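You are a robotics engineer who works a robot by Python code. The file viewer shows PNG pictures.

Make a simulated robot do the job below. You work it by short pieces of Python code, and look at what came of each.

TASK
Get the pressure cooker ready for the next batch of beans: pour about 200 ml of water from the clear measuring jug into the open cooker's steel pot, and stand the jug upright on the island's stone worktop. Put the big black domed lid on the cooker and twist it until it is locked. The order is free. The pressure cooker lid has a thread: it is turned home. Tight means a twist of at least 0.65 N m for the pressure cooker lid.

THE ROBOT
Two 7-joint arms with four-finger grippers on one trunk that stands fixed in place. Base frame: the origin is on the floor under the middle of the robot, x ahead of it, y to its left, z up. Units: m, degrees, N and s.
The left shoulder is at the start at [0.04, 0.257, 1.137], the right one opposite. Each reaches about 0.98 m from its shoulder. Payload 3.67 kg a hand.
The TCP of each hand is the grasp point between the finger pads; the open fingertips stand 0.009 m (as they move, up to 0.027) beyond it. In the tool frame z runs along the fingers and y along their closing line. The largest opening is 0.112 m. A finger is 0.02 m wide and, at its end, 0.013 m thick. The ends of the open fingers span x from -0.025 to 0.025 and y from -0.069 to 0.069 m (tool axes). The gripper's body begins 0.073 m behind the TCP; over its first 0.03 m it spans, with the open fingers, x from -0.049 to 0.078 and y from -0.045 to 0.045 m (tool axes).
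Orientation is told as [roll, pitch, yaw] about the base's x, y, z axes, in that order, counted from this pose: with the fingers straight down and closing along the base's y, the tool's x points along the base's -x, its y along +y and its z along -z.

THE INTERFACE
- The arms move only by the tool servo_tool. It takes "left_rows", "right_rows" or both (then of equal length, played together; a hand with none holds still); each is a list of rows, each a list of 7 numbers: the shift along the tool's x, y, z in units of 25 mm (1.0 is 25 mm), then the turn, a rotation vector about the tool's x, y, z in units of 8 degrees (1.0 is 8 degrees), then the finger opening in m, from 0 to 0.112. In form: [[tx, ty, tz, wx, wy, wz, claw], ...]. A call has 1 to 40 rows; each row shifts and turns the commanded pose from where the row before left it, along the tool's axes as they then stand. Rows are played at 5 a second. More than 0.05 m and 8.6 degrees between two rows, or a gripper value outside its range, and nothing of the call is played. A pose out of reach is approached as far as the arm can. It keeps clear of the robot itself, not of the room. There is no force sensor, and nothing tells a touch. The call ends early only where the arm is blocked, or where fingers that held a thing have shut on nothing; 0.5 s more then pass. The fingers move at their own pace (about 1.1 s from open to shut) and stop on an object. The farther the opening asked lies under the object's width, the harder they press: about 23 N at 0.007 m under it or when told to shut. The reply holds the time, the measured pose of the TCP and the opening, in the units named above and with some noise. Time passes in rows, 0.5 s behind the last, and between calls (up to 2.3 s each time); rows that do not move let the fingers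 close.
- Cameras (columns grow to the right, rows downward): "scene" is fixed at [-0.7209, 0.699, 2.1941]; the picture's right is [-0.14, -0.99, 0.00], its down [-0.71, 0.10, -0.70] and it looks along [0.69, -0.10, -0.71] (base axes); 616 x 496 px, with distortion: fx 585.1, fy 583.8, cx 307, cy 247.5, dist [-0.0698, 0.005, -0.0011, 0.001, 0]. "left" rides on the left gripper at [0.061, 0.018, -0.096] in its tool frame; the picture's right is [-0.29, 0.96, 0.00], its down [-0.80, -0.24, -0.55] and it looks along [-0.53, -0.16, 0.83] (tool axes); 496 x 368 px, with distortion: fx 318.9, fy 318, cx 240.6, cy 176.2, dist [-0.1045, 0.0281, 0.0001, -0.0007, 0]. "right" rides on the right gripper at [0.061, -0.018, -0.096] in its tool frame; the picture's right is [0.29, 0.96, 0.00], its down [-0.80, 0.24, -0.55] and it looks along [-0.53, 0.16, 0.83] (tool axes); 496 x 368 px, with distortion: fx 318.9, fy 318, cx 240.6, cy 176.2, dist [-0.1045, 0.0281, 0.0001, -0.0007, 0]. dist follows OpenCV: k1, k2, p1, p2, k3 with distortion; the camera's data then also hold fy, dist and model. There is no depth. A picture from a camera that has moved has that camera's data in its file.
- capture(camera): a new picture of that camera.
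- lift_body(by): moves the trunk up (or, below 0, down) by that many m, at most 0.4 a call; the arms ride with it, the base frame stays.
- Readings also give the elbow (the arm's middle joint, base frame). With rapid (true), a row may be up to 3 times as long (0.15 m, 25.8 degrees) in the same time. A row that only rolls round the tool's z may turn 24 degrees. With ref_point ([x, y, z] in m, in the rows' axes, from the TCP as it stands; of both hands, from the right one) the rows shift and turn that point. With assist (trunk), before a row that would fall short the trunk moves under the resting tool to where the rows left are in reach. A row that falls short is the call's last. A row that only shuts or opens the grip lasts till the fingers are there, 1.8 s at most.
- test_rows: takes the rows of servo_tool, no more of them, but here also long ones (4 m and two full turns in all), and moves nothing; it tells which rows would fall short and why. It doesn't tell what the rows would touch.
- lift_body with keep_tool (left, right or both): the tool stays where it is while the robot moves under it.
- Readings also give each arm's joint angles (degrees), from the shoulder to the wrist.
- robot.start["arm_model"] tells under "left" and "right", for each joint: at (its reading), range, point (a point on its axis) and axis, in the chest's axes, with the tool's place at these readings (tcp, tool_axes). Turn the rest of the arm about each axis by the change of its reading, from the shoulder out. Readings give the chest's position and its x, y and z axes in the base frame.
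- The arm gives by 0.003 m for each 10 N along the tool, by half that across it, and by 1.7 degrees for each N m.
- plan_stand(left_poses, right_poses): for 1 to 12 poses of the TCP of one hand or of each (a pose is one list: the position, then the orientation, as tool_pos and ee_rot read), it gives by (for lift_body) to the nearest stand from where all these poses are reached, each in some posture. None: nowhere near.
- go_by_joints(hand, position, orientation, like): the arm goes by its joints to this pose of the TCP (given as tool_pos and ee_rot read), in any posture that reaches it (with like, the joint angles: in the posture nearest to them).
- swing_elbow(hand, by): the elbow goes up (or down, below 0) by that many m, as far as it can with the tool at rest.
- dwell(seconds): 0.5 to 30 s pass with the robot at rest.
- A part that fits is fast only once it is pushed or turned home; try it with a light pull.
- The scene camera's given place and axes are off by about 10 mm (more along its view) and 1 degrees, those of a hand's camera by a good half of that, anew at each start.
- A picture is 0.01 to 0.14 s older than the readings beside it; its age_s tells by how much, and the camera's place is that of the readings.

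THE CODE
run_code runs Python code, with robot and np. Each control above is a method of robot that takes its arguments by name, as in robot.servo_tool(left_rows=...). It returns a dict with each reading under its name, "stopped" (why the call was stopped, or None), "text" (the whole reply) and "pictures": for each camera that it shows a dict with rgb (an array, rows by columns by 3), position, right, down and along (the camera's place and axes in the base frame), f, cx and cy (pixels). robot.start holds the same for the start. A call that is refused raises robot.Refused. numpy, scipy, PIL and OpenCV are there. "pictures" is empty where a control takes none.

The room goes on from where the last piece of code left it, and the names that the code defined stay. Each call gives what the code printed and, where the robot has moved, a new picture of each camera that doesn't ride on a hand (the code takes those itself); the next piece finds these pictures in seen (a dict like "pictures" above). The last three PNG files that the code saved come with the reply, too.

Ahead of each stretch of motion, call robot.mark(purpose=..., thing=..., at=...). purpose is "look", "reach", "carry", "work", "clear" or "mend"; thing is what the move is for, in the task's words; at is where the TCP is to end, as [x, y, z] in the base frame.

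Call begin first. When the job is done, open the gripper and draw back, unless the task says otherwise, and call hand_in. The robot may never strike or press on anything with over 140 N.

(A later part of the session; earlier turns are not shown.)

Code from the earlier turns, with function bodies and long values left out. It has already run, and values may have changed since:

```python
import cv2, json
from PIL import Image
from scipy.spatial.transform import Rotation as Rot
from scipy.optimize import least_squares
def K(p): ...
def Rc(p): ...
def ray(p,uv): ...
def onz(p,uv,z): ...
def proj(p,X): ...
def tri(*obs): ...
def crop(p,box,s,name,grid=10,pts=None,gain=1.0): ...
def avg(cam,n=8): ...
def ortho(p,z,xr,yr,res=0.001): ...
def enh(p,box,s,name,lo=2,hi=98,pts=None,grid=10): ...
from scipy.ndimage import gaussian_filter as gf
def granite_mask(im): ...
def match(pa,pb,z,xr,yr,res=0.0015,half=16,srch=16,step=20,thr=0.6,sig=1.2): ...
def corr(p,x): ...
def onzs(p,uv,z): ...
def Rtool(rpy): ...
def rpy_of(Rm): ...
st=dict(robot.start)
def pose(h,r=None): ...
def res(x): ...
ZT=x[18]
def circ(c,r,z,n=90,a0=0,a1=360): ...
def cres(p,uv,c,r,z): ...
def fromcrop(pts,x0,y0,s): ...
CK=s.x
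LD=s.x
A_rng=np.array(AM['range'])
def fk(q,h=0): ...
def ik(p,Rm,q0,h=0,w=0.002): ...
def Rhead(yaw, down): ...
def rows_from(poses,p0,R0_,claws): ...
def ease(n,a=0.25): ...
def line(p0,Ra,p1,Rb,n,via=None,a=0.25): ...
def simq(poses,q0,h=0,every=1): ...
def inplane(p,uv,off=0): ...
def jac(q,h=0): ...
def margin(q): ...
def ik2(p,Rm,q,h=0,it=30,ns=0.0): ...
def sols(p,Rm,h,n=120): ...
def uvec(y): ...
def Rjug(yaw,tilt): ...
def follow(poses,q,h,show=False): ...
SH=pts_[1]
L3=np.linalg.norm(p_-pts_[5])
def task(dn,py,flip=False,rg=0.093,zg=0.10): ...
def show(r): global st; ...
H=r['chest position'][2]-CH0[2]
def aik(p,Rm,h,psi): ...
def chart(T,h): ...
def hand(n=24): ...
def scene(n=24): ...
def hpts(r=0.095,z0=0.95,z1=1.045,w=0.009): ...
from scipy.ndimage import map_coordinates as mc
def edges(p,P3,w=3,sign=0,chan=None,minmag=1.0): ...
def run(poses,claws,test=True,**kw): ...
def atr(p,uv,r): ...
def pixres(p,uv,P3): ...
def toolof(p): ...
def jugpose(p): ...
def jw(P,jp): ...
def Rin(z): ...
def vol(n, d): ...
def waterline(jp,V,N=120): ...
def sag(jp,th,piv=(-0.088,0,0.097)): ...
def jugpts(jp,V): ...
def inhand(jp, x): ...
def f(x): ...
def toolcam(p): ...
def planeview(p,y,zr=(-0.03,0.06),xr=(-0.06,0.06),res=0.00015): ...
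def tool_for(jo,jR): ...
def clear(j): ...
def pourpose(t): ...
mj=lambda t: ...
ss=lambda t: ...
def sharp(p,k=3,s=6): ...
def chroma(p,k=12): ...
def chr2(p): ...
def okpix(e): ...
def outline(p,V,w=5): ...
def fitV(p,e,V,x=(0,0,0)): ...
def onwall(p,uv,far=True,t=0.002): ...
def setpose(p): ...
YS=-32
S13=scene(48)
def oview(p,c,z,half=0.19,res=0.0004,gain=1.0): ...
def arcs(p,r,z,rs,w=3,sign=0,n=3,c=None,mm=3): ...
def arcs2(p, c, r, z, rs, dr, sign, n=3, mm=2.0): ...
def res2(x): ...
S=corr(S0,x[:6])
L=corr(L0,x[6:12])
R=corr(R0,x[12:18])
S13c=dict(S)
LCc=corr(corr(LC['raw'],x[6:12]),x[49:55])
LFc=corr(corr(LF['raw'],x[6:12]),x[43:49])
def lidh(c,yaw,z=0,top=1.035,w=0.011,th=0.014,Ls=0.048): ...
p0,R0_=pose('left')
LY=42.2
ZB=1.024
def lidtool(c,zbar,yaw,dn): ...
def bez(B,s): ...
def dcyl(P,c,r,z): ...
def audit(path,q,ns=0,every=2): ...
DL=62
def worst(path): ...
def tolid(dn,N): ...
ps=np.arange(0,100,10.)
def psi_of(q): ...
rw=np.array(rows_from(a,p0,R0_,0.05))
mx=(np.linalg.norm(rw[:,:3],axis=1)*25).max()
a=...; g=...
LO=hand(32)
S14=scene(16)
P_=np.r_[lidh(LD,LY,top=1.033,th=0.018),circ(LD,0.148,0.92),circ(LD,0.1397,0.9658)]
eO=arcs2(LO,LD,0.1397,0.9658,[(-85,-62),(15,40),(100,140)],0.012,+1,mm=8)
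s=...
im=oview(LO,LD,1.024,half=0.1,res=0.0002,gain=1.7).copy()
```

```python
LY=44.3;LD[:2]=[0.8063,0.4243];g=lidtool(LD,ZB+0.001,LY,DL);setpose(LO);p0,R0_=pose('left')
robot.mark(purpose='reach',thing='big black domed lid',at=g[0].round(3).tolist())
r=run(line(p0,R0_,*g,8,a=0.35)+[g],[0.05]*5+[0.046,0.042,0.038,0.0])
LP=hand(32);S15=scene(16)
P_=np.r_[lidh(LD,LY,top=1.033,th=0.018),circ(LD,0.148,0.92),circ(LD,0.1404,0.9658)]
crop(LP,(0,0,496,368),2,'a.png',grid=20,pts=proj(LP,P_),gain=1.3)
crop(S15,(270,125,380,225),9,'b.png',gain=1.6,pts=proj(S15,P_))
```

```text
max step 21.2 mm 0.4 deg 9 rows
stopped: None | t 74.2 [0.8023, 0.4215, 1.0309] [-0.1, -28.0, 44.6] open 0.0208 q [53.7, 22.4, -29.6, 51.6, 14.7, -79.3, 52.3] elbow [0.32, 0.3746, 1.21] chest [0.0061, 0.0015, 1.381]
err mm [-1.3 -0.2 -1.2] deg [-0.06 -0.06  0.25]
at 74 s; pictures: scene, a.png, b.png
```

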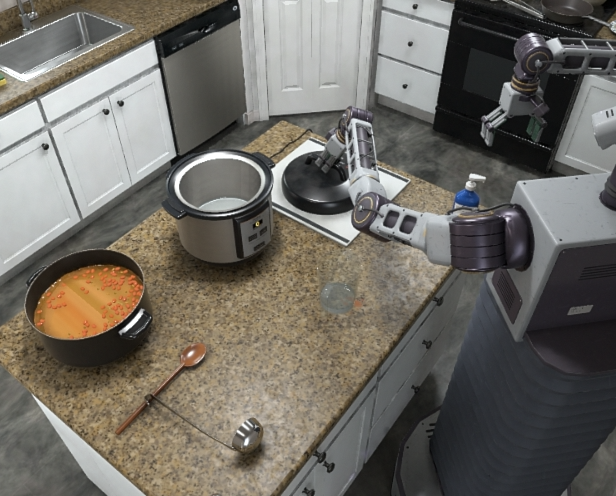

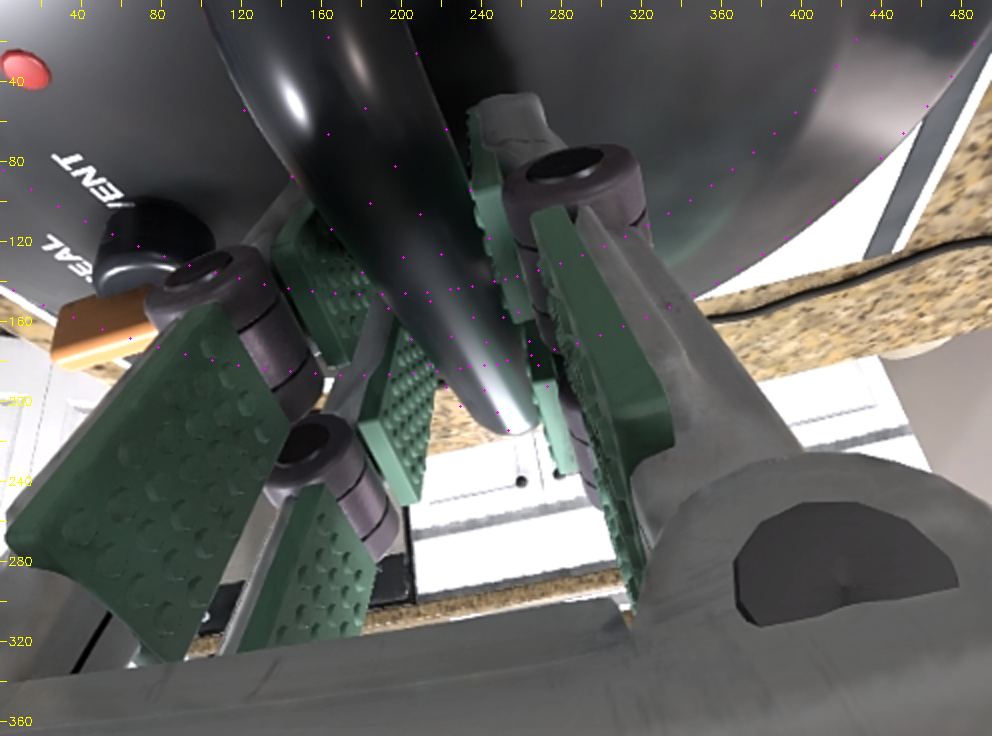

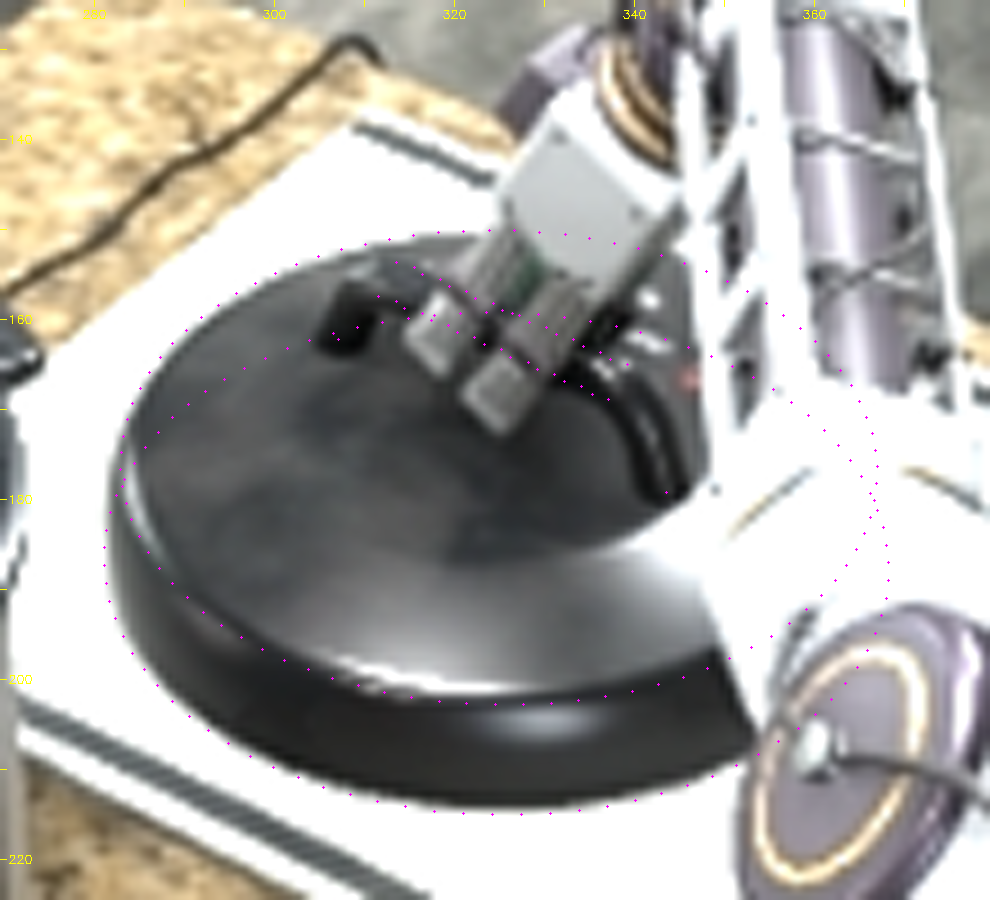

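```python
eP=arcs2(LP,LD,0.1404,0.9658,[(-32,-22),(70,112)],0.008,+1,mm=8)
s=least_squares(lambda v:pixres(LP,eP,circ(v[:2],0.1406,0.9658,360,-181,181)),[LD[0],LD[1]],loss='soft_l1',x_scale=0.001);print(s.x,s.fun.round(1))
pP,RP=toolof(LP);Rz=lambda y:Rot.from_euler('z',y,degrees=True).as_matrix()
lc=np.r_[(s.x+LD[:2])/2,0.920];LT_p=RP.T@(lc-pP);LT_R=RP.T@Rz(LY)
def ltool(o,lR): Rm=lR@LT_R.T;return o-Rm@LT_p,Rm
def lidpose(p): a,b=toolof(p);return a+b@LT_p,b@LT_R
setpose(LP);robot.mark(purpose='carry',thing='big black domed lid',at=[0.609,0.762,1.25])
r=run(line(pP,RP,pP+[0,0,0.04],RP,6,a=0.4),0.0)
LQ=hand(32)
def track(a,b,pts,h=14,sr=14):
    o=[]
    for u,v in pts:
        A=np.pad(a['rgb'].astype(np.float32).mean(2),40,mode='edge');B=np.pad(b['rgb'].astype(np.float32).mean(2),40,mode='edge');u+=40;v+=40
        c=cv2.matchTemplate(B[v-h-sr:v+h+sr+1,u-h-sr:u+h+sr+1],A[v-h:v+h+1,u-h:u+h+1],cv2.TM_CCOEFF_NORMED);k,l=np.unravel_index(c[1:-1,1:-1].argmax(),(2*sr-1,2*sr-1));k+=1;l+=1
        dk=.5*(c[k-1,l]-c[k+1,l])/(c[k-1,l]-2*c[k,l]+c[k+1,l]);dl=.5*(c[k,l-1]-c[k,l+1])/(c[k,l-1]-2*c[k,l]+c[k,l+1]);o.append((l+dl-sr,k+dk-sr,c[k,l]))
    return np.array(o).round(2)
TP=[(15,35),(42,88),(33,128),(34,170)]
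print(track(LP,LQ,TP))
crop(LQ,(0,0,496,368),2,'a.png',grid=20,gain=1.3,pts=eP)
```

```text
[0.8106 0.4272] [-0.7 -1.5  0.7  0.4  0.6  0.5  0.3  0.3  0.1 -0.  -0.3 -0.3 -0.6 -0.9
 -1.4]
max step 10.9 mm 0.0 deg 6 rows
stopped: None | t 76.5 [0.8036, 0.4211, 1.0726] [0.0, -27.8, 44.5] open 0.0208 q [55.1, 23.4, -28.6, 55.3, 15.1, -84.0, 51.4] elbow [0.3285, 0.3782, 1.2164] chest [0.0095, 0.0019, 1.3807]
err mm [0.9 0.6 0.4] deg [-0.    0.07  0.1 ]
[[ 13.46 -12.49   0.2 ]
 [ 13.98  -4.24   0.53]
 [ 10.47  -1.06   0.65]
 [  6.    -9.07   0.81]]
at 76 s; pictures: scene, a.png
```

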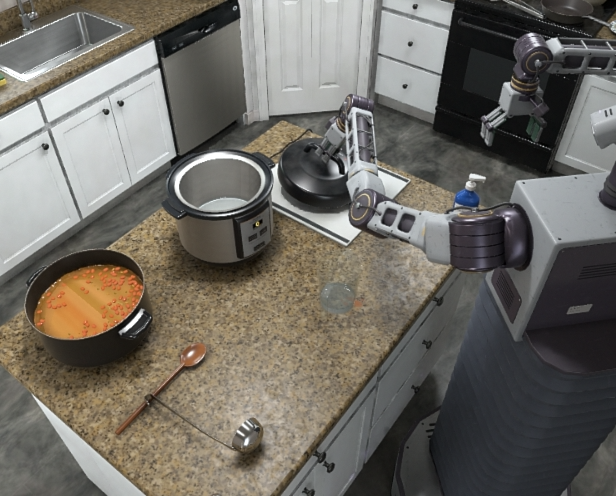

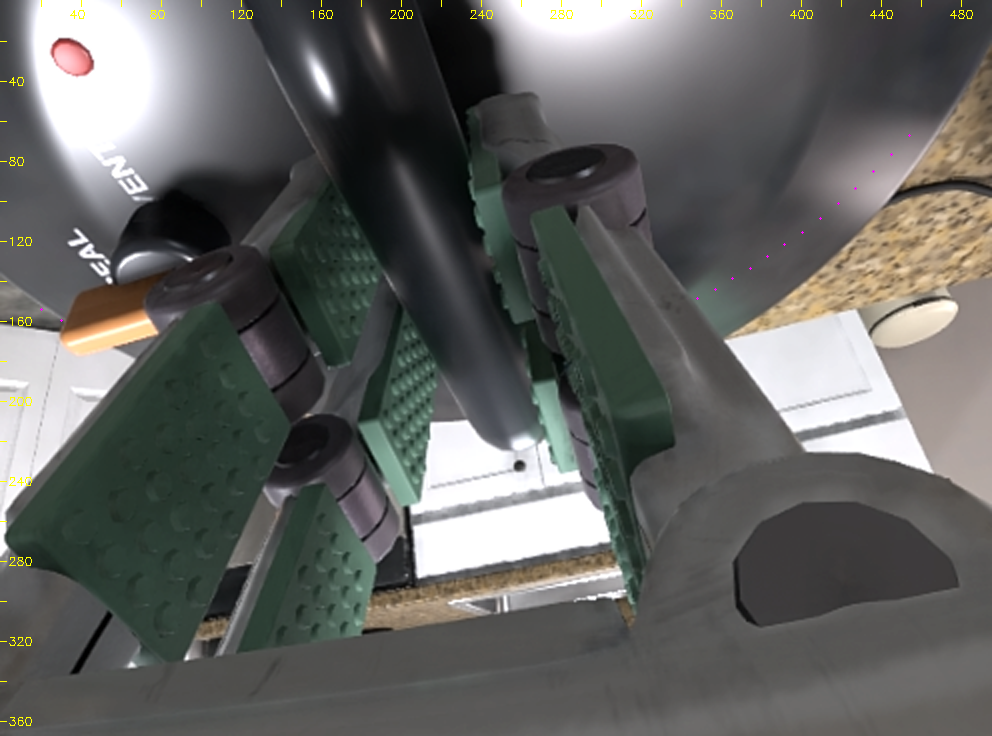

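```python
S16=scene(32)
def lidpts(lp): return jw(np.r_[lidh((0,0),0,-0.92,top=1.033,th=0.018),circ((0,0),0.1465,0),circ((0,0),0.1404,0.0458)],lp)
# features on the lid, in the lid frame, from the pre-grip picture
l0p=(np.r_[LD[:2],0.92],Rz(LY));tol=lambda X:(np.asarray(X)-l0p[0])@l0p[1]
F_pin=tol([0.8167,0.3503,0.9853]);print(F_pin)
crop(S16,(270,120,380,225),9,'a.png',gain=1.6,pts=proj(S16,lidpts(lidpose(LQ))))
Image.fromarray(np.hstack([planeview(LP,-0.0104),planeview(LQ,-0.0104)])).save('b.png')
for p in (LP,LQ):
    a=p['rgb'][:70,:70].astype(float);m=(a[...,0]>1.5*a[...,1])&(a[...,0]>80);yy,xx=np.nonzero(m);print(xx.mean(),yy.mean(),proj(p,jw(F_pin,lidpose(p))))
```

```text
[-0.0442 -0.0602  0.0653]
12.096 34.53066666666667 [[15.8324 40.0096]]
37.145833333333336 27.255208333333332 [[15.8415 39.9884]]
at 76 s; pictures: a.png, b.png
```

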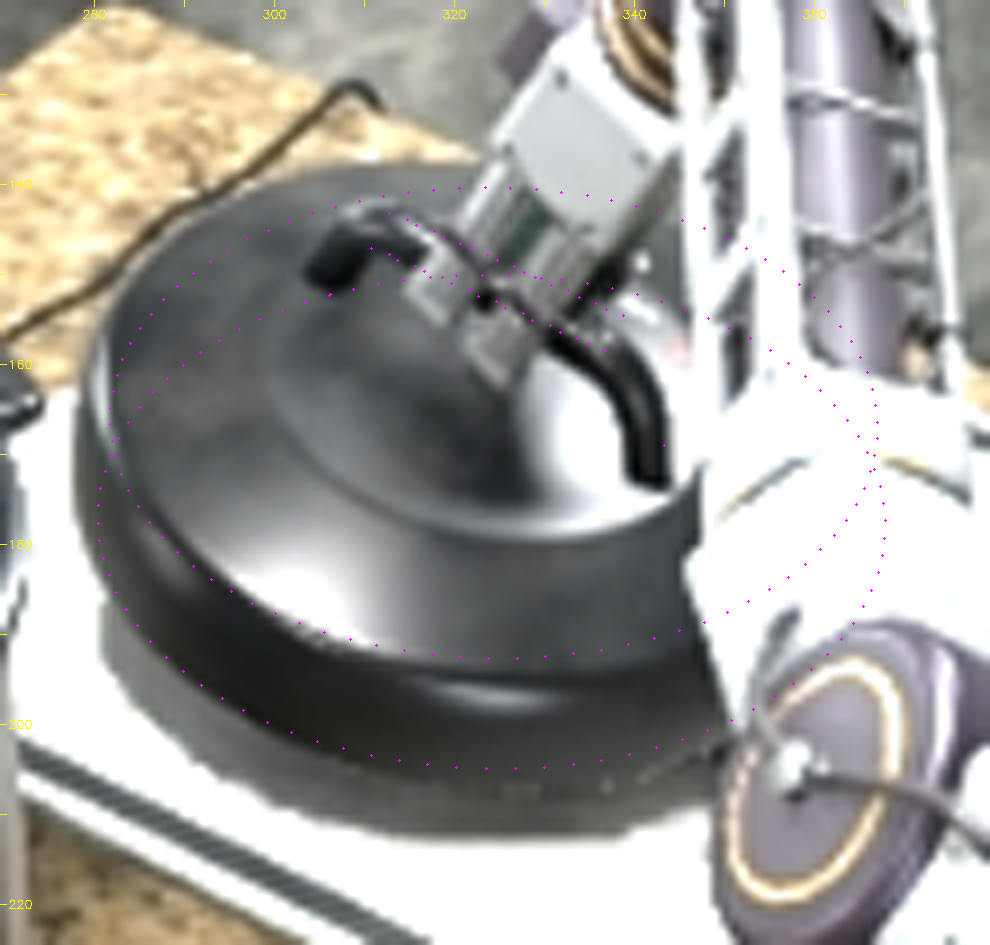

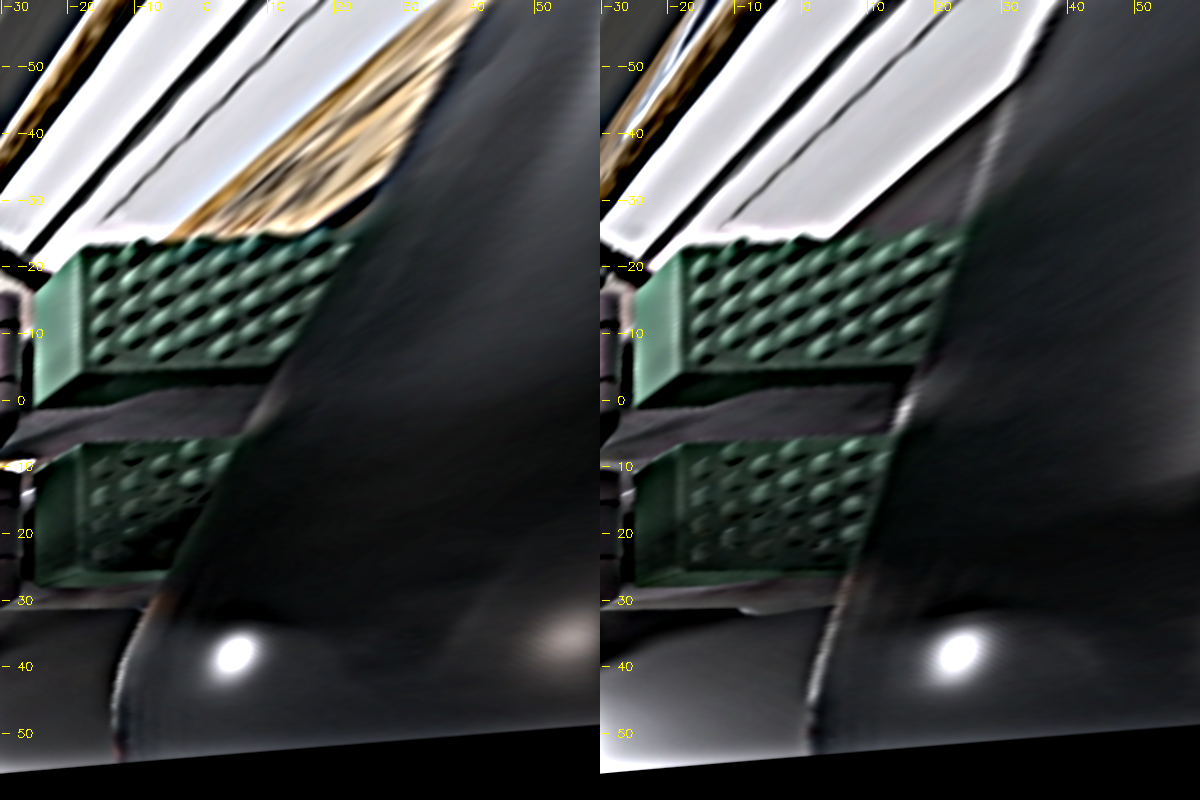

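```python
def edges3(p,lp,r,z,rs,dr,sign=1,n=3,mm=8):
    q=dict(p);q['position']=(p['position']-lp[0])@lp[1]
    for k in('right','down','along'): q[k]=p[k]@lp[1]
    return arcs2(q,(0,0),r,z,rs,dr,sign,n=n,mm=mm)
def pinpix(p):
    a=p['rgb'][:110,:110].astype(float);m=(a[...,0]>1.5*a[...,1])&(a[...,0]>1.5*a[...,2])&(a[...,0]>80)&(abs(a[...,1]-a[...,2])<20);yy,xx=np.nonzero(m)
    return np.array([(xx.min()+xx.max())/2,(yy.min()+yy.max())/2]) if len(xx)>20 else None
def move(lp,v):
    Rs=Rot.from_rotvec(np.radians(v[3:6])).as_matrix();pv=np.array([0,0,0.104]);return lp[0]+lp[1]@(pv-Rs@pv+np.array(v[:3])/1000),lp[1]@Rs
# lid's radii as the scene camera sees them, lid at rest
for r_,z_,rs in ((0.147,0,[(60,190)]),(0.14,0.0458,[(-60,15)])):
    e=edges3(S13c,l0p,r_,z_,rs,0.012);print(least_squares(lambda v:pixres(S13c,e,jw(circ((0,0),v[0],z_,360,-181,181),l0p)),[r_],x_scale=.001,loss='soft_l1').x)
LT_p=RP.T@(l0p[0]-pP);print(pinpix(LP),proj(LP,jw(F_pin,lidpose(LP))))
lq=lidpose(LQ);l1=move(lq,[0,0,-6,0,-11,0])
eb=edges3(S16,l1,0.147,0,[(55,140)],0.012,mm=4);et=edges3(S16,l1,0.14,0.0458,[(-45,15)],0.012);eh=edges3(LQ,l1,0.1404,0.0458,[(55,100)],0.012)
def f(v):
    l=move(lq,v);C=lambda r,z:jw(circ((0,0),r,z,360,-181,181),l)
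    return np.r_[pixres(S16,eb,C(0.147,0))*2,pixres(S16,et,C(0.1393,0.0458))*2,pixres(LQ,eh,C(0.1404,0.0458))*.5,proj(LQ,jw(F_pin,l))[0]-pinpix(LQ),v[1]/0.7,v[5]/0.5]
s=least_squares(f,[0.1,0.1,-6,0.1,-11,0.1],loss='soft_l1');print(s.x,s.fun.round(1));l1=move(lq,s.x)
print('lowest',jw(circ((0,0),0.147,0),l1)[:,2].min(),l1[0])
crop(S16,(270,120,380,225),9,'a.png',gain=1.6,pts=proj(S16,lidpts(l1)))
```

```text
[0.1468]
[0.1391]
[12.  34.5] [[11.0899 33.9002]]
[  2.328   -4.4917  -8.1809   2.1608 -12.4273  -0.5885] [ 1.1  1.   0.7  0.4 -2.3 -4.9 -6.4  0.1  0.1  0.  -0.1 -0.   0.1  0.3
 -0.1 -0.3 -0.5  0.1  0.4  0.1  0.3  0.2 -0.3  0.3 -1.7  2.1  2.2  1.2
 -0.1  1.2  1.6  1.5  1.   1.1  1.5  2.7 -3.1 -2.3 -1.7 -0.7 -1.2 -2.4
 -2.4 -2.3 -2.2 -2.5 -3.4  1.   0.5 -0.7  0.8  0.6  0.2 -0.3  4.2  0.5
 -6.4 -1.2]
lowest 0.9227367896660181 [0.8247 0.4418 0.9545]
at 76 s; pictures: a.png
```

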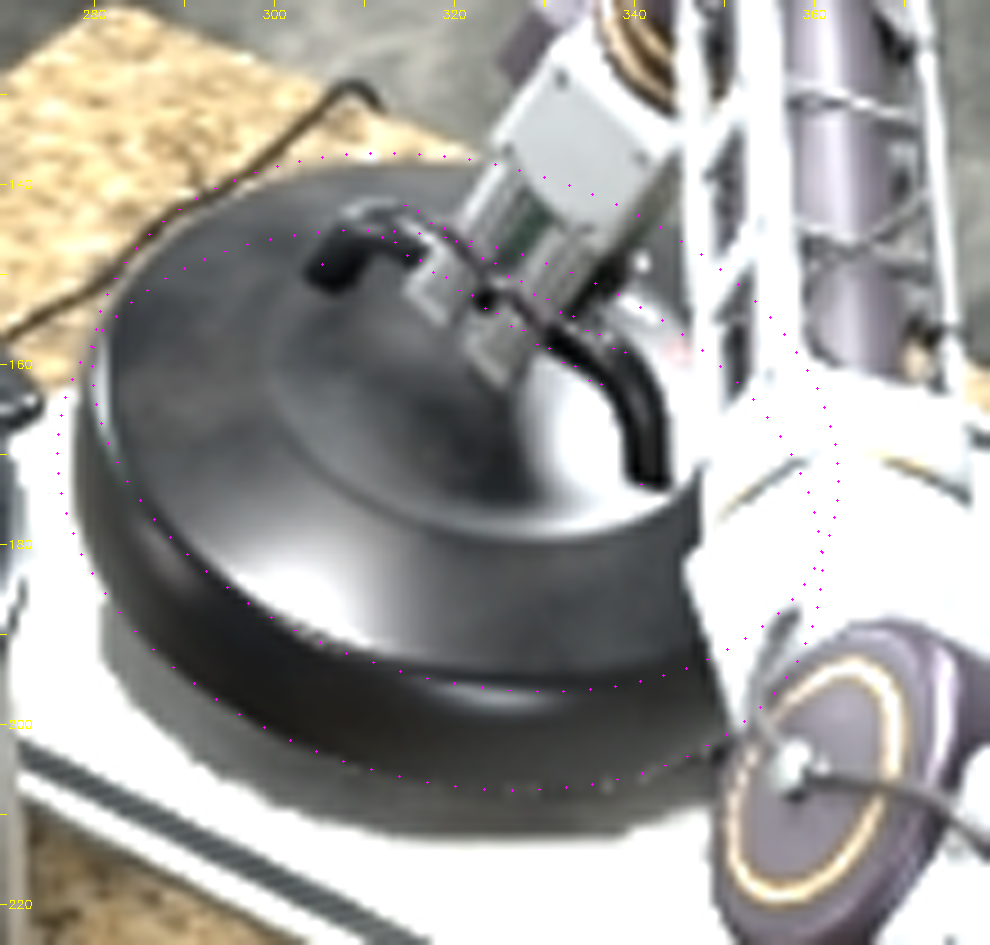

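```python
setpose(LQ);p0,R0_=pose('left');pv=np.array([-0.027,0,0.0225]);DL=75
R1=Rhead(LY,74);path=[(p-Rm@pv,Rm) for p,Rm in line(p0+R0_@pv,R0_,pP+RP@pv+[0,0,0.001],R1,7,a=0.4)]
Rn=Rhead(LY,DL);gp=np.array([-0.0205,0,0.005+0.0205*np.tan(np.radians(15))]);pn=np.r_[LD[:2],ZB]-Rn@gp
robot.mark(purpose='mend',thing='big black domed lid',at=pn.round(3).tolist())
r=run(path+[path[-1]],[0.0]*7+[0.036])
LR_=hand(32);S17=scene(32)
def fitlid(l,Sx,Lx,free=(0,1,5),rb=[(55,140)],rt=[(-30,15)],rh=[(30,70),(-78,-68)],pri=[5,5,5,5,5,2]):
    eb=edges3(Sx,l,0.1468,0,rb,0.01,mm=4);et=edges3(Sx,l,0.1391,0.0458,rt,0.01);eh=edges3(Lx,l,0.1404,0.0458,rh,0.012);pp=pinpix(Lx)
    def full(u): v=np.zeros(6);v[list(free)]=u;return v
    def f(u):
        v=full(u);m=move(l,v);C=lambda r,z:jw(circ((0,0),r,z,360,-181,181),m)
        return np.r_[pixres(Sx,eb,C(0.1468,0))*2,pixres(Sx,et,C(0.1391,0.0458))*2,pixres(Lx,eh,C(RH,0.0458))*.7,proj(Lx,jw(F_pin,m))[0]-pp,v/pri]
    s=least_squares(f,np.full(len(free),0.1),loss='soft_l1');print('fit',full(s.x).round(2),'res',np.median(abs(s.fun)).round(2),s.fun[-8:-6].round(1));return move(l,full(s.x))
RH=least_squares(lambda v:pixres(LP,eP,circ(LD,v[0],0.9658,360,-181,181)),[0.14],loss='soft_l1',x_scale=0.001).x[0];print(RH)
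l2=fitlid(l0p,S17,LR_);print(l2[0])
crop(LR_,(0,0,496,368),2,'a.png',grid=20,gain=1.3,pts=proj(LR_,lidpts(l2)))
crop(S17,(270,120,380,225),9,'b.png',gain=1.6,pts=proj(S17,lidpts(l2)))
```

```text
max step 7.7 mm 2.8 deg 8 rows
stopped: None | t 79.2 [0.8045, 0.4215, 1.0401] [0.4, -16.4, 43.9] open 0.0355 q [62.7, 18.6, -26.3, 36.2, 20.2, -82.7, 43.8] elbow [0.3549, 0.3542, 1.2531] chest [0.0073, 0.001, 1.3802]
err mm [ 0.2 -0.6 -0. ] deg [ 0.55 -0.02 -0.29]
0.1433016123443254
fit [ 0.32 -2.62  0.    0.    0.   -2.26] res 0.41 [-4.3  0.1]
[0.8084 0.4227 0.92  ]
at 79 s; pictures: scene, a.png, b.png
```

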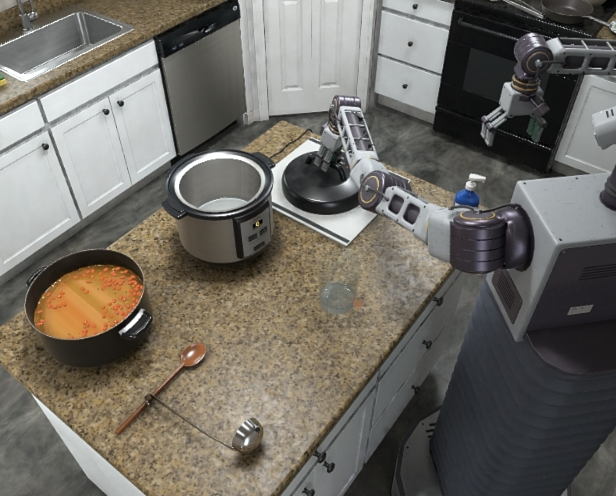

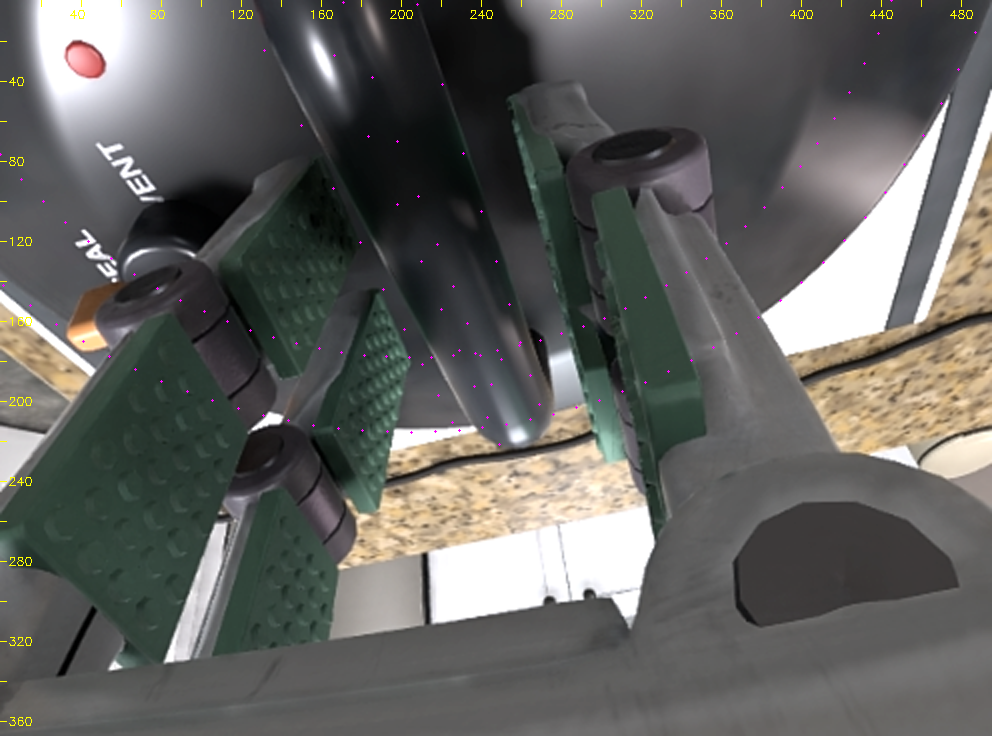

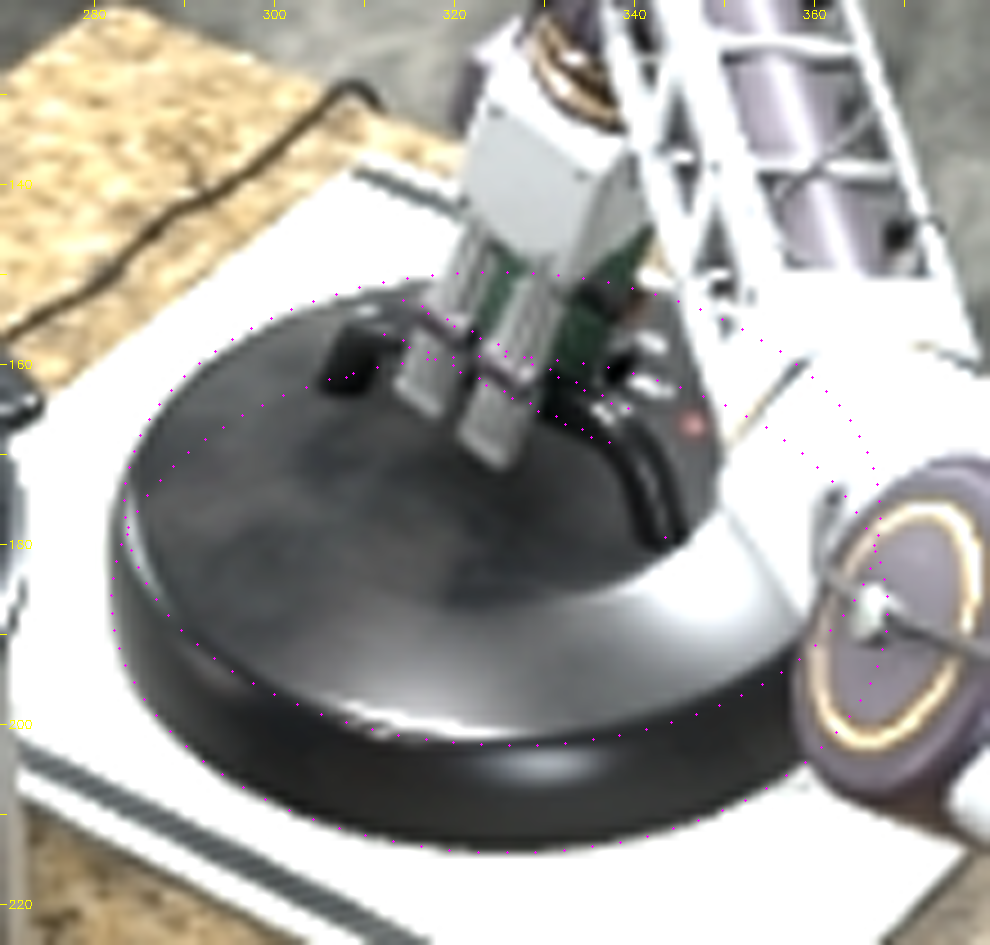

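```python
def scenefit(Sx,l,free=(0,1),rb=[(55,165)],rt=[(-20,15)],pr=True):
    eb=edges3(Sx,l,0.1468,0,rb,0.01,mm=4);et=edges3(Sx,l,0.1391,0.0458,rt,0.01)
    def full(u): v=np.zeros(6);v[list(free)]=u;return v
    def f(u):
        m=move(l,full(u));C=lambda r,z:jw(circ((0,0),r,z,360,-181,181),m);return np.r_[pixres(Sx,eb,C(0.1468,0)),pixres(Sx,et,C(0.1391,0.0458))]*3
    s=least_squares(f,np.full(len(free),0.1),loss='soft_l1')
    if pr: print(full(s.x).round(2),np.median(abs(s.fun)).round(2))
    return full(s.x)
d=scenefit(S17,l0p)-scenefit(S13c,l0p);l2=move(l0p,d);print(l2[0])
setpose(LR_);p0,R0_=pose('left');Rn=Rhead(44.0,DL);pn=np.r_[l2[0][:2],ZB]-Rn@gp
robot.mark(purpose='mend',thing='big black domed lid',at=pn.round(3).tolist())
r=run(line(p0,R0_,pn,Rn,4,a=0.4)+[(pn,Rn)],[0.036]*4+[0.0])
LS=hand(32);S18=scene(32);pS_,RS_=toolof(LS)
d=scenefit(S18,l0p)-scenefit(S13c,l0p);l3=move(l0p,d);l3=(l3[0],Rz(44.0));print(l3[0],pinpix(LS),proj(LS,jw(F_pin,l3)))
LT_p=RS_.T@(l3[0]-pS_);LT_R=RS_.T@l3[1]
setpose(LS);robot.mark(purpose='carry',thing='big black domed lid',at=[0.615,0.745,1.25])
r=run(line(pS_,RS_,pS_+[0,0,0.04],RS_,6,a=0.4),0.0)
LT=hand(32);S19=scene(32);print(pinpix(LT))
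crop(LS,(0,0,496,368),2,'a.png',grid=20,gain=1.3,pts=proj(LS,lidpts(lidpose(LS))))
crop(LT,(0,0,496,368),2,'b.png',grid=20,gain=1.3,pts=proj(LT,lidpts(lidpose(LT))))
crop(S19,(270,120,380,225),9,'c.png',gain=1.6,pts=proj(S19,lidpts(lidpose(LT))))
```

```text
[ 0.81 -1.65  0.    0.    0.    0.  ] 0.18
[ 0.21 -0.15  0.    0.    0.    0.  ] 0.25
[0.8078 0.4236 0.92  ]
max step 7.8 mm 0.5 deg 5 rows
stopped: None | t 81.2 [0.7904, 0.4086, 1.0287] [0.0, -14.9, 44.3] open 0.0206 q [58.8, 19.4, -25.4, 42.1, 21.0, -85.4, 45.6] elbow [0.3443, 0.3598, 1.2312] chest [0.0074, 0.0011, 1.3802]
err mm [-1.2  0.6 -0.1] deg [-0.07  0.07  0.3 ]
[ 0.7  -0.67  0.    0.    0.    0.  ] 0.16
[ 0.21 -0.15  0.    0.    0.    0.  ] 0.25
[0.807  0.4243 0.92  ] [67. 83.] [[66.0376 88.9216]]
max step 10.9 mm 0.0 deg 6 rows
stopped: stopped in row 6 (left hand): the held thing left the tool; the commanded pose is now the measured one | t 83.2 [0.7904, 0.4093, 1.0683] [-0.2, -14.9, 44.3] open 0.0 q [60.2, 20.4, -24.6, 45.6, 21.3, -89.8, 45.3] elbow [0.3427, 0.3646, 1.24] chest [0.0074, 0.0012, 1.3802]
err mm [ 1.5  1.4 -1.4] deg [ 0.   -0.31  0.08]
[93. 41.]
at 83 s; pictures: scene, a.png, b.png, c.png
```

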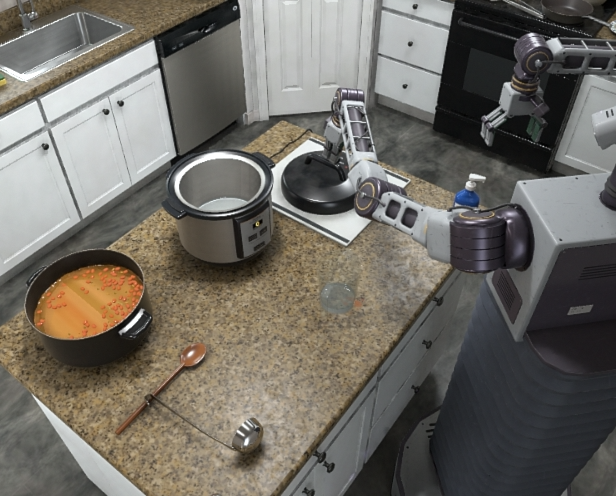

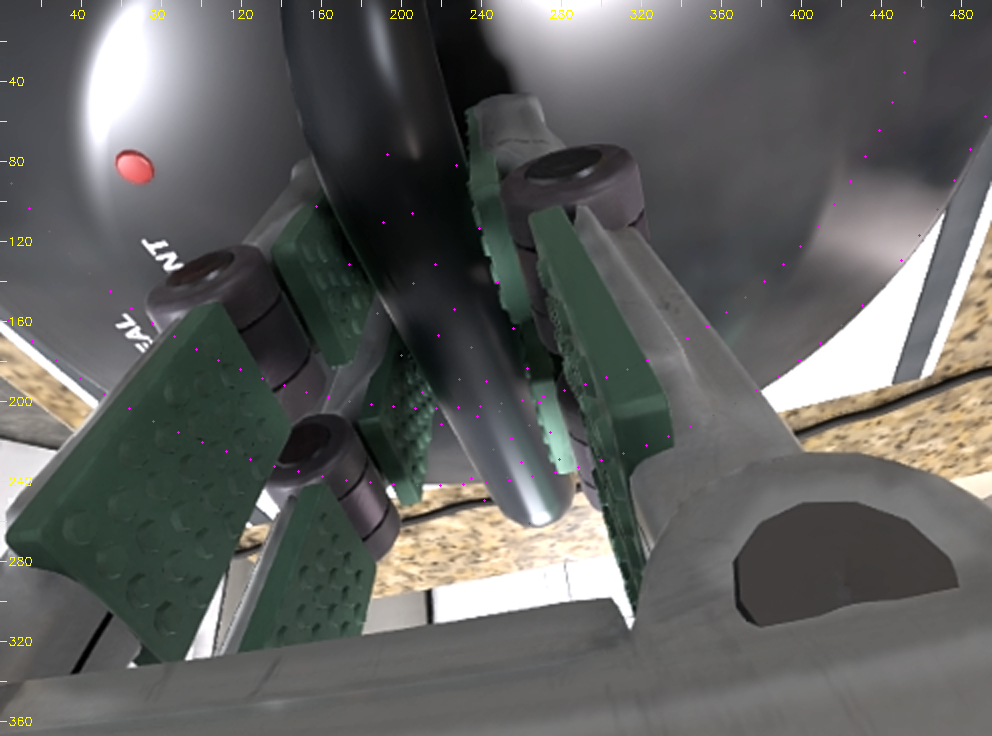

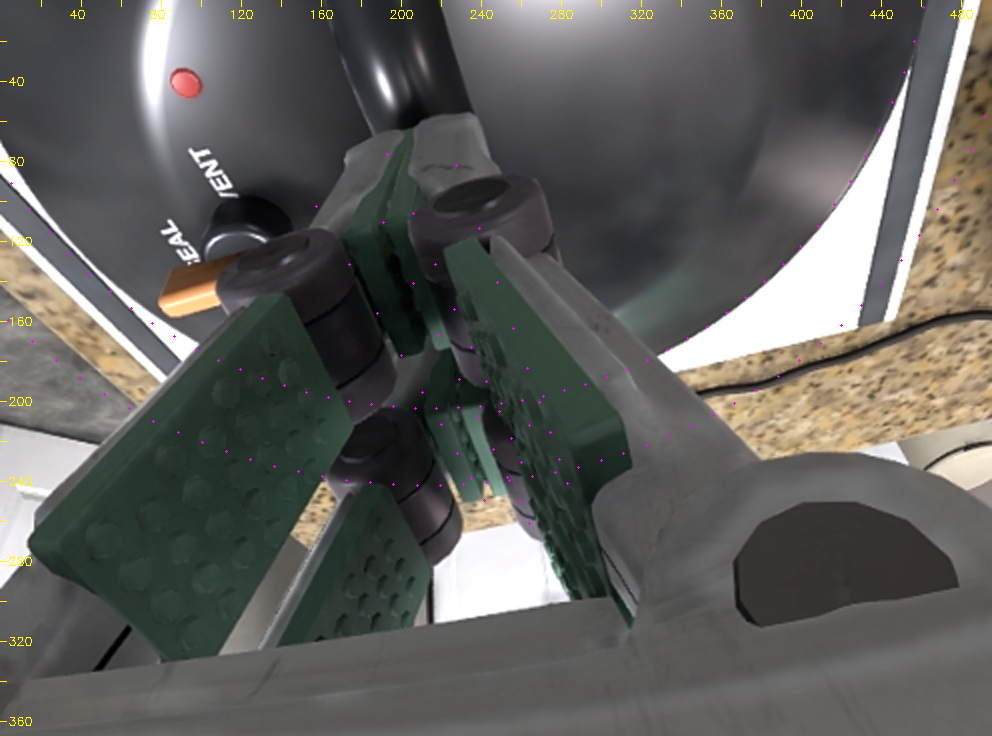

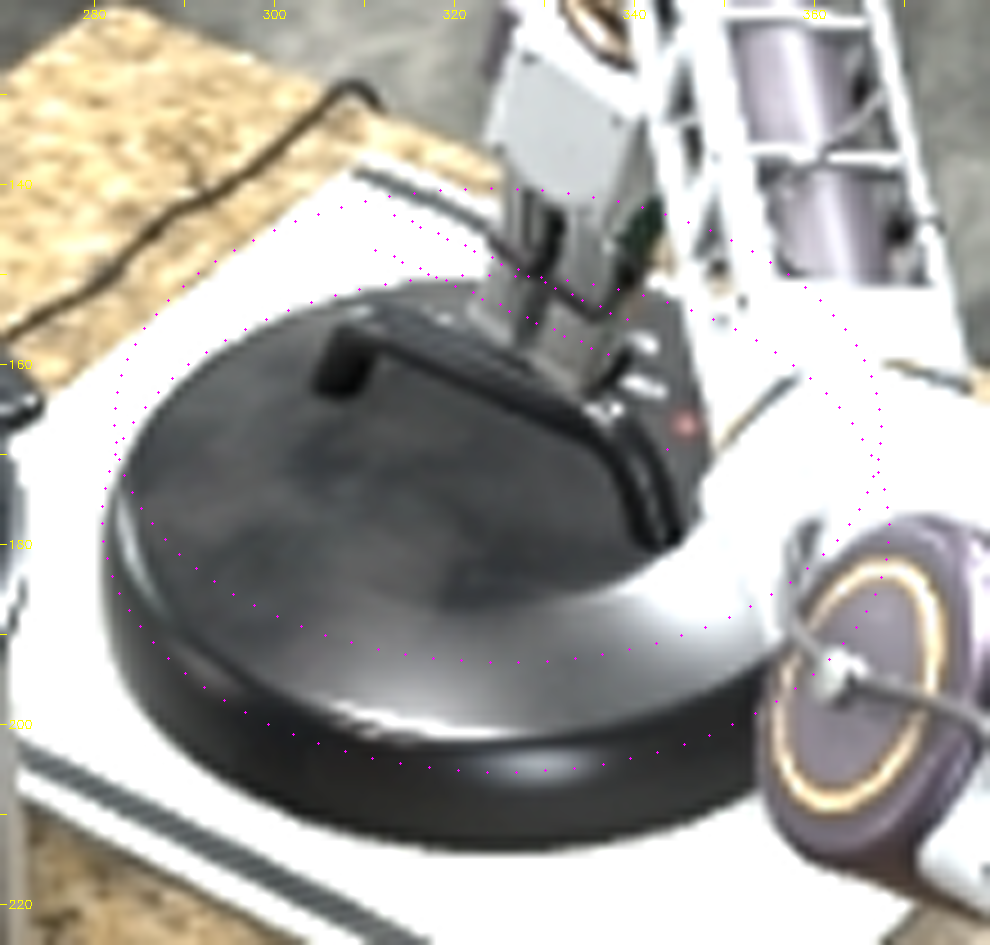

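```python
LT=hand(32);S19=scene(32)
d=scenefit(S19,l0p)-scenefit(S13c,l0p);l4=move(l0p,d);print(l4[0])
# bar cross-section: offsets of silhouette rays from the bar's axis
def bar_edges(p,l,ts=(-0.02,-0.01,0,0.01,0.02,0.03)):
    g=p['rgb'].astype(float).mean(2);c=jw([0,0,0.104],l);u=l[1][:,0];v=c-p['position'];v-=u*(v@u);v/=np.linalg.norm(v);w=np.cross(u,v);w*=np.sign(w[2]) if abs(w[2])>0.3 else np.sign(w@l[1][:,1])
    s=np.linspace(-0.045,0.02,131);pr=np.mean([mc(g,proj(p,c+u*t+s[:,None]*w).T[::-1],order=1) for t in ts],0);d=np.gradient(gf(pr,1.5))
    k=[i for i in range(1,130) if abs(d[i])>abs(d[i-1]) and abs(d[i])>=abs(d[i+1]) and abs(d[i])>1.5];print('view elev',np.degrees(np.arcsin(-v[2])).round(0),[(round(s[i]*1000,1),round(d[i],1)) for i in k])
bar_edges(LCc,l0p,(0.005,0.015,0.025));bar_edges(LFc,l0p,(-0.03,-0.02,0.02,0.03));bar_edges(LO,l0p);bar_edges(L,l0p)
for uv in [(274,164.5),(257,152),(161,203),(177.5,218)]:
    X=onz(S,uv,1.125);print('cooker handle',X,np.hypot(*(X[:2]-CK[:2])).round(3),np.degrees(np.arctan2(X[1]-CK[1],X[0]-CK[0])).round(0))
im=oview(LT,l4[0],1.024,half=0.1,res=0.0002,gain=1.7).copy()
for b in(-0.011,0,0.011):
    for t in np.linspace(-0.06,0.06,25):
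        P=uvec(44.3)*t+uvec(44.3+90)*b;cv2.circle(im,(int(500-P[1]/0.0002),int(500-P[0]/0.0002)),2,(255,0,255),-1)
Image.fromarray(im).save('a.png');print(pinpix(LT),proj(LT,jw(F_pin,l4)))
def sidetool(bar,yaw,phi,zb=0.008,yb=0,beta=0):
    Rm=Rot.from_rotvec(-uvec(yaw)*np.radians(phi)).as_matrix()@Rhead(yaw,90-beta);return bar-Rm@[0,yb,zb],Rm
bar=np.r_[l4[0][:2],ZB];qn=np.array(st['left_joint angles'],float)
for phi in (30,40,50,55,60):
    p,Rm=sidetool(bar,44.3,phi);q,e=ik2(p,Rm,qn,H,it=60);W=p-L3*Rm[:,2];print(phi,Rm[:,2].round(2),q.round(0),round(e,1),W.round(3),'reach',np.linalg.norm(W-SH-[0.004,0,H]).round(3),'to collar',dcyl(W[None],CK,0.155,1.147).round(3))
crop(S13,(280,280,345,340),14,'b.png',gain=1.2)
```

```text
[2.15 0.08 0.   0.   0.   0.  ] 0.18
[ 0.21 -0.15  0.    0.    0.    0.  ] 0.25
[0.8075 0.4258 0.92  ]
view elev -3.0 [(np.float64(-40.0), np.float64(8.8)), (np.float64(-35.5), np.float64(11.4)), (np.float64(-10.0), np.float64(-27.5)), (np.float64(-0.5), np.float64(4.3)), (np.float64(10.5), np.float64(25.5))]
view elev 30.0 [(np.float64(-40.5), np.float64(1.7)), (np.float64(-10.0), np.float64(-9.0)), (np.float64(3.0), np.float64(14.5)), (np.float64(5.5), np.float64(-7.7)), (np.float64(9.5), np.float64(-9.9)), (np.float64(14.5), np.float64(3.2)), (np.float64(17.5), np.float64(-11.1))]
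view elev 81.0 [(np.float64(-41.5), np.float64(-1.7)), (np.float64(-10.5), np.float64(12.2)), (np.float64(-8.5), np.float64(-6.3)), (np.float64(2.0), np.float64(-2.0)), (np.float64(5.0), np.float64(6.6)), (np.float64(8.5), np.float64(-8.9)), (np.float64(11.5), np.float64(-2.5))]
view elev 48.0 [(np.float64(-11.0), np.float64(-2.0)), (np.float64(-5.5), np.float64(3.2)), (np.float64(0.5), np.float64(3.4)), (np.float64(4.5), np.float64(-2.2)), (np.float64(7.5), np.float64(1.7)), (np.float64(11.0), np.float64(-1.6))]
cooker handle [0.6822 0.6021 1.125 ] 0.179 -66.0
cooker handle [0.7518 0.6468 1.125 ] 0.186 -40.0
cooker handle [0.5563 0.9315 1.125 ] 0.174 107.0
cooker handle [0.4873 0.8852 1.125 ] 0.171 135.0
[93. 41.] [[91.4185 46.2289]]
30 [ 0.35 -0.36 -0.87] [ 64.  22.  -8.  23.  44. -75.  23.] 0.0 [0.727 0.508 1.223] reach 0.746 to collar [0.149]
40 [ 0.45 -0.46 -0.77] [ 57.  23.  -2.  30.  52. -74.  20.] 0.0 [0.704 0.531 1.2  ] reach 0.738 to collar [0.111]
50 [ 0.54 -0.55 -0.64] [ 53.  24.   2.  32.  60. -72.  14.] 0.0 [0.685 0.552 1.172] reach 0.736 to collar [0.076]
55 [ 0.57 -0.59 -0.57] [ 52.  24.   5.  32.  64. -71.  10.] 0.0 [0.676 0.56  1.156] reach 0.737 to collar [0.061]
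60 [ 0.6  -0.62 -0.5 ] [ 52.  24.   7.  30.  69. -70.   6.] 0.0 [0.669 0.568 1.139] reach 0.739 to collar [0.051]
at 83 s; pictures: a.png, b.png
```

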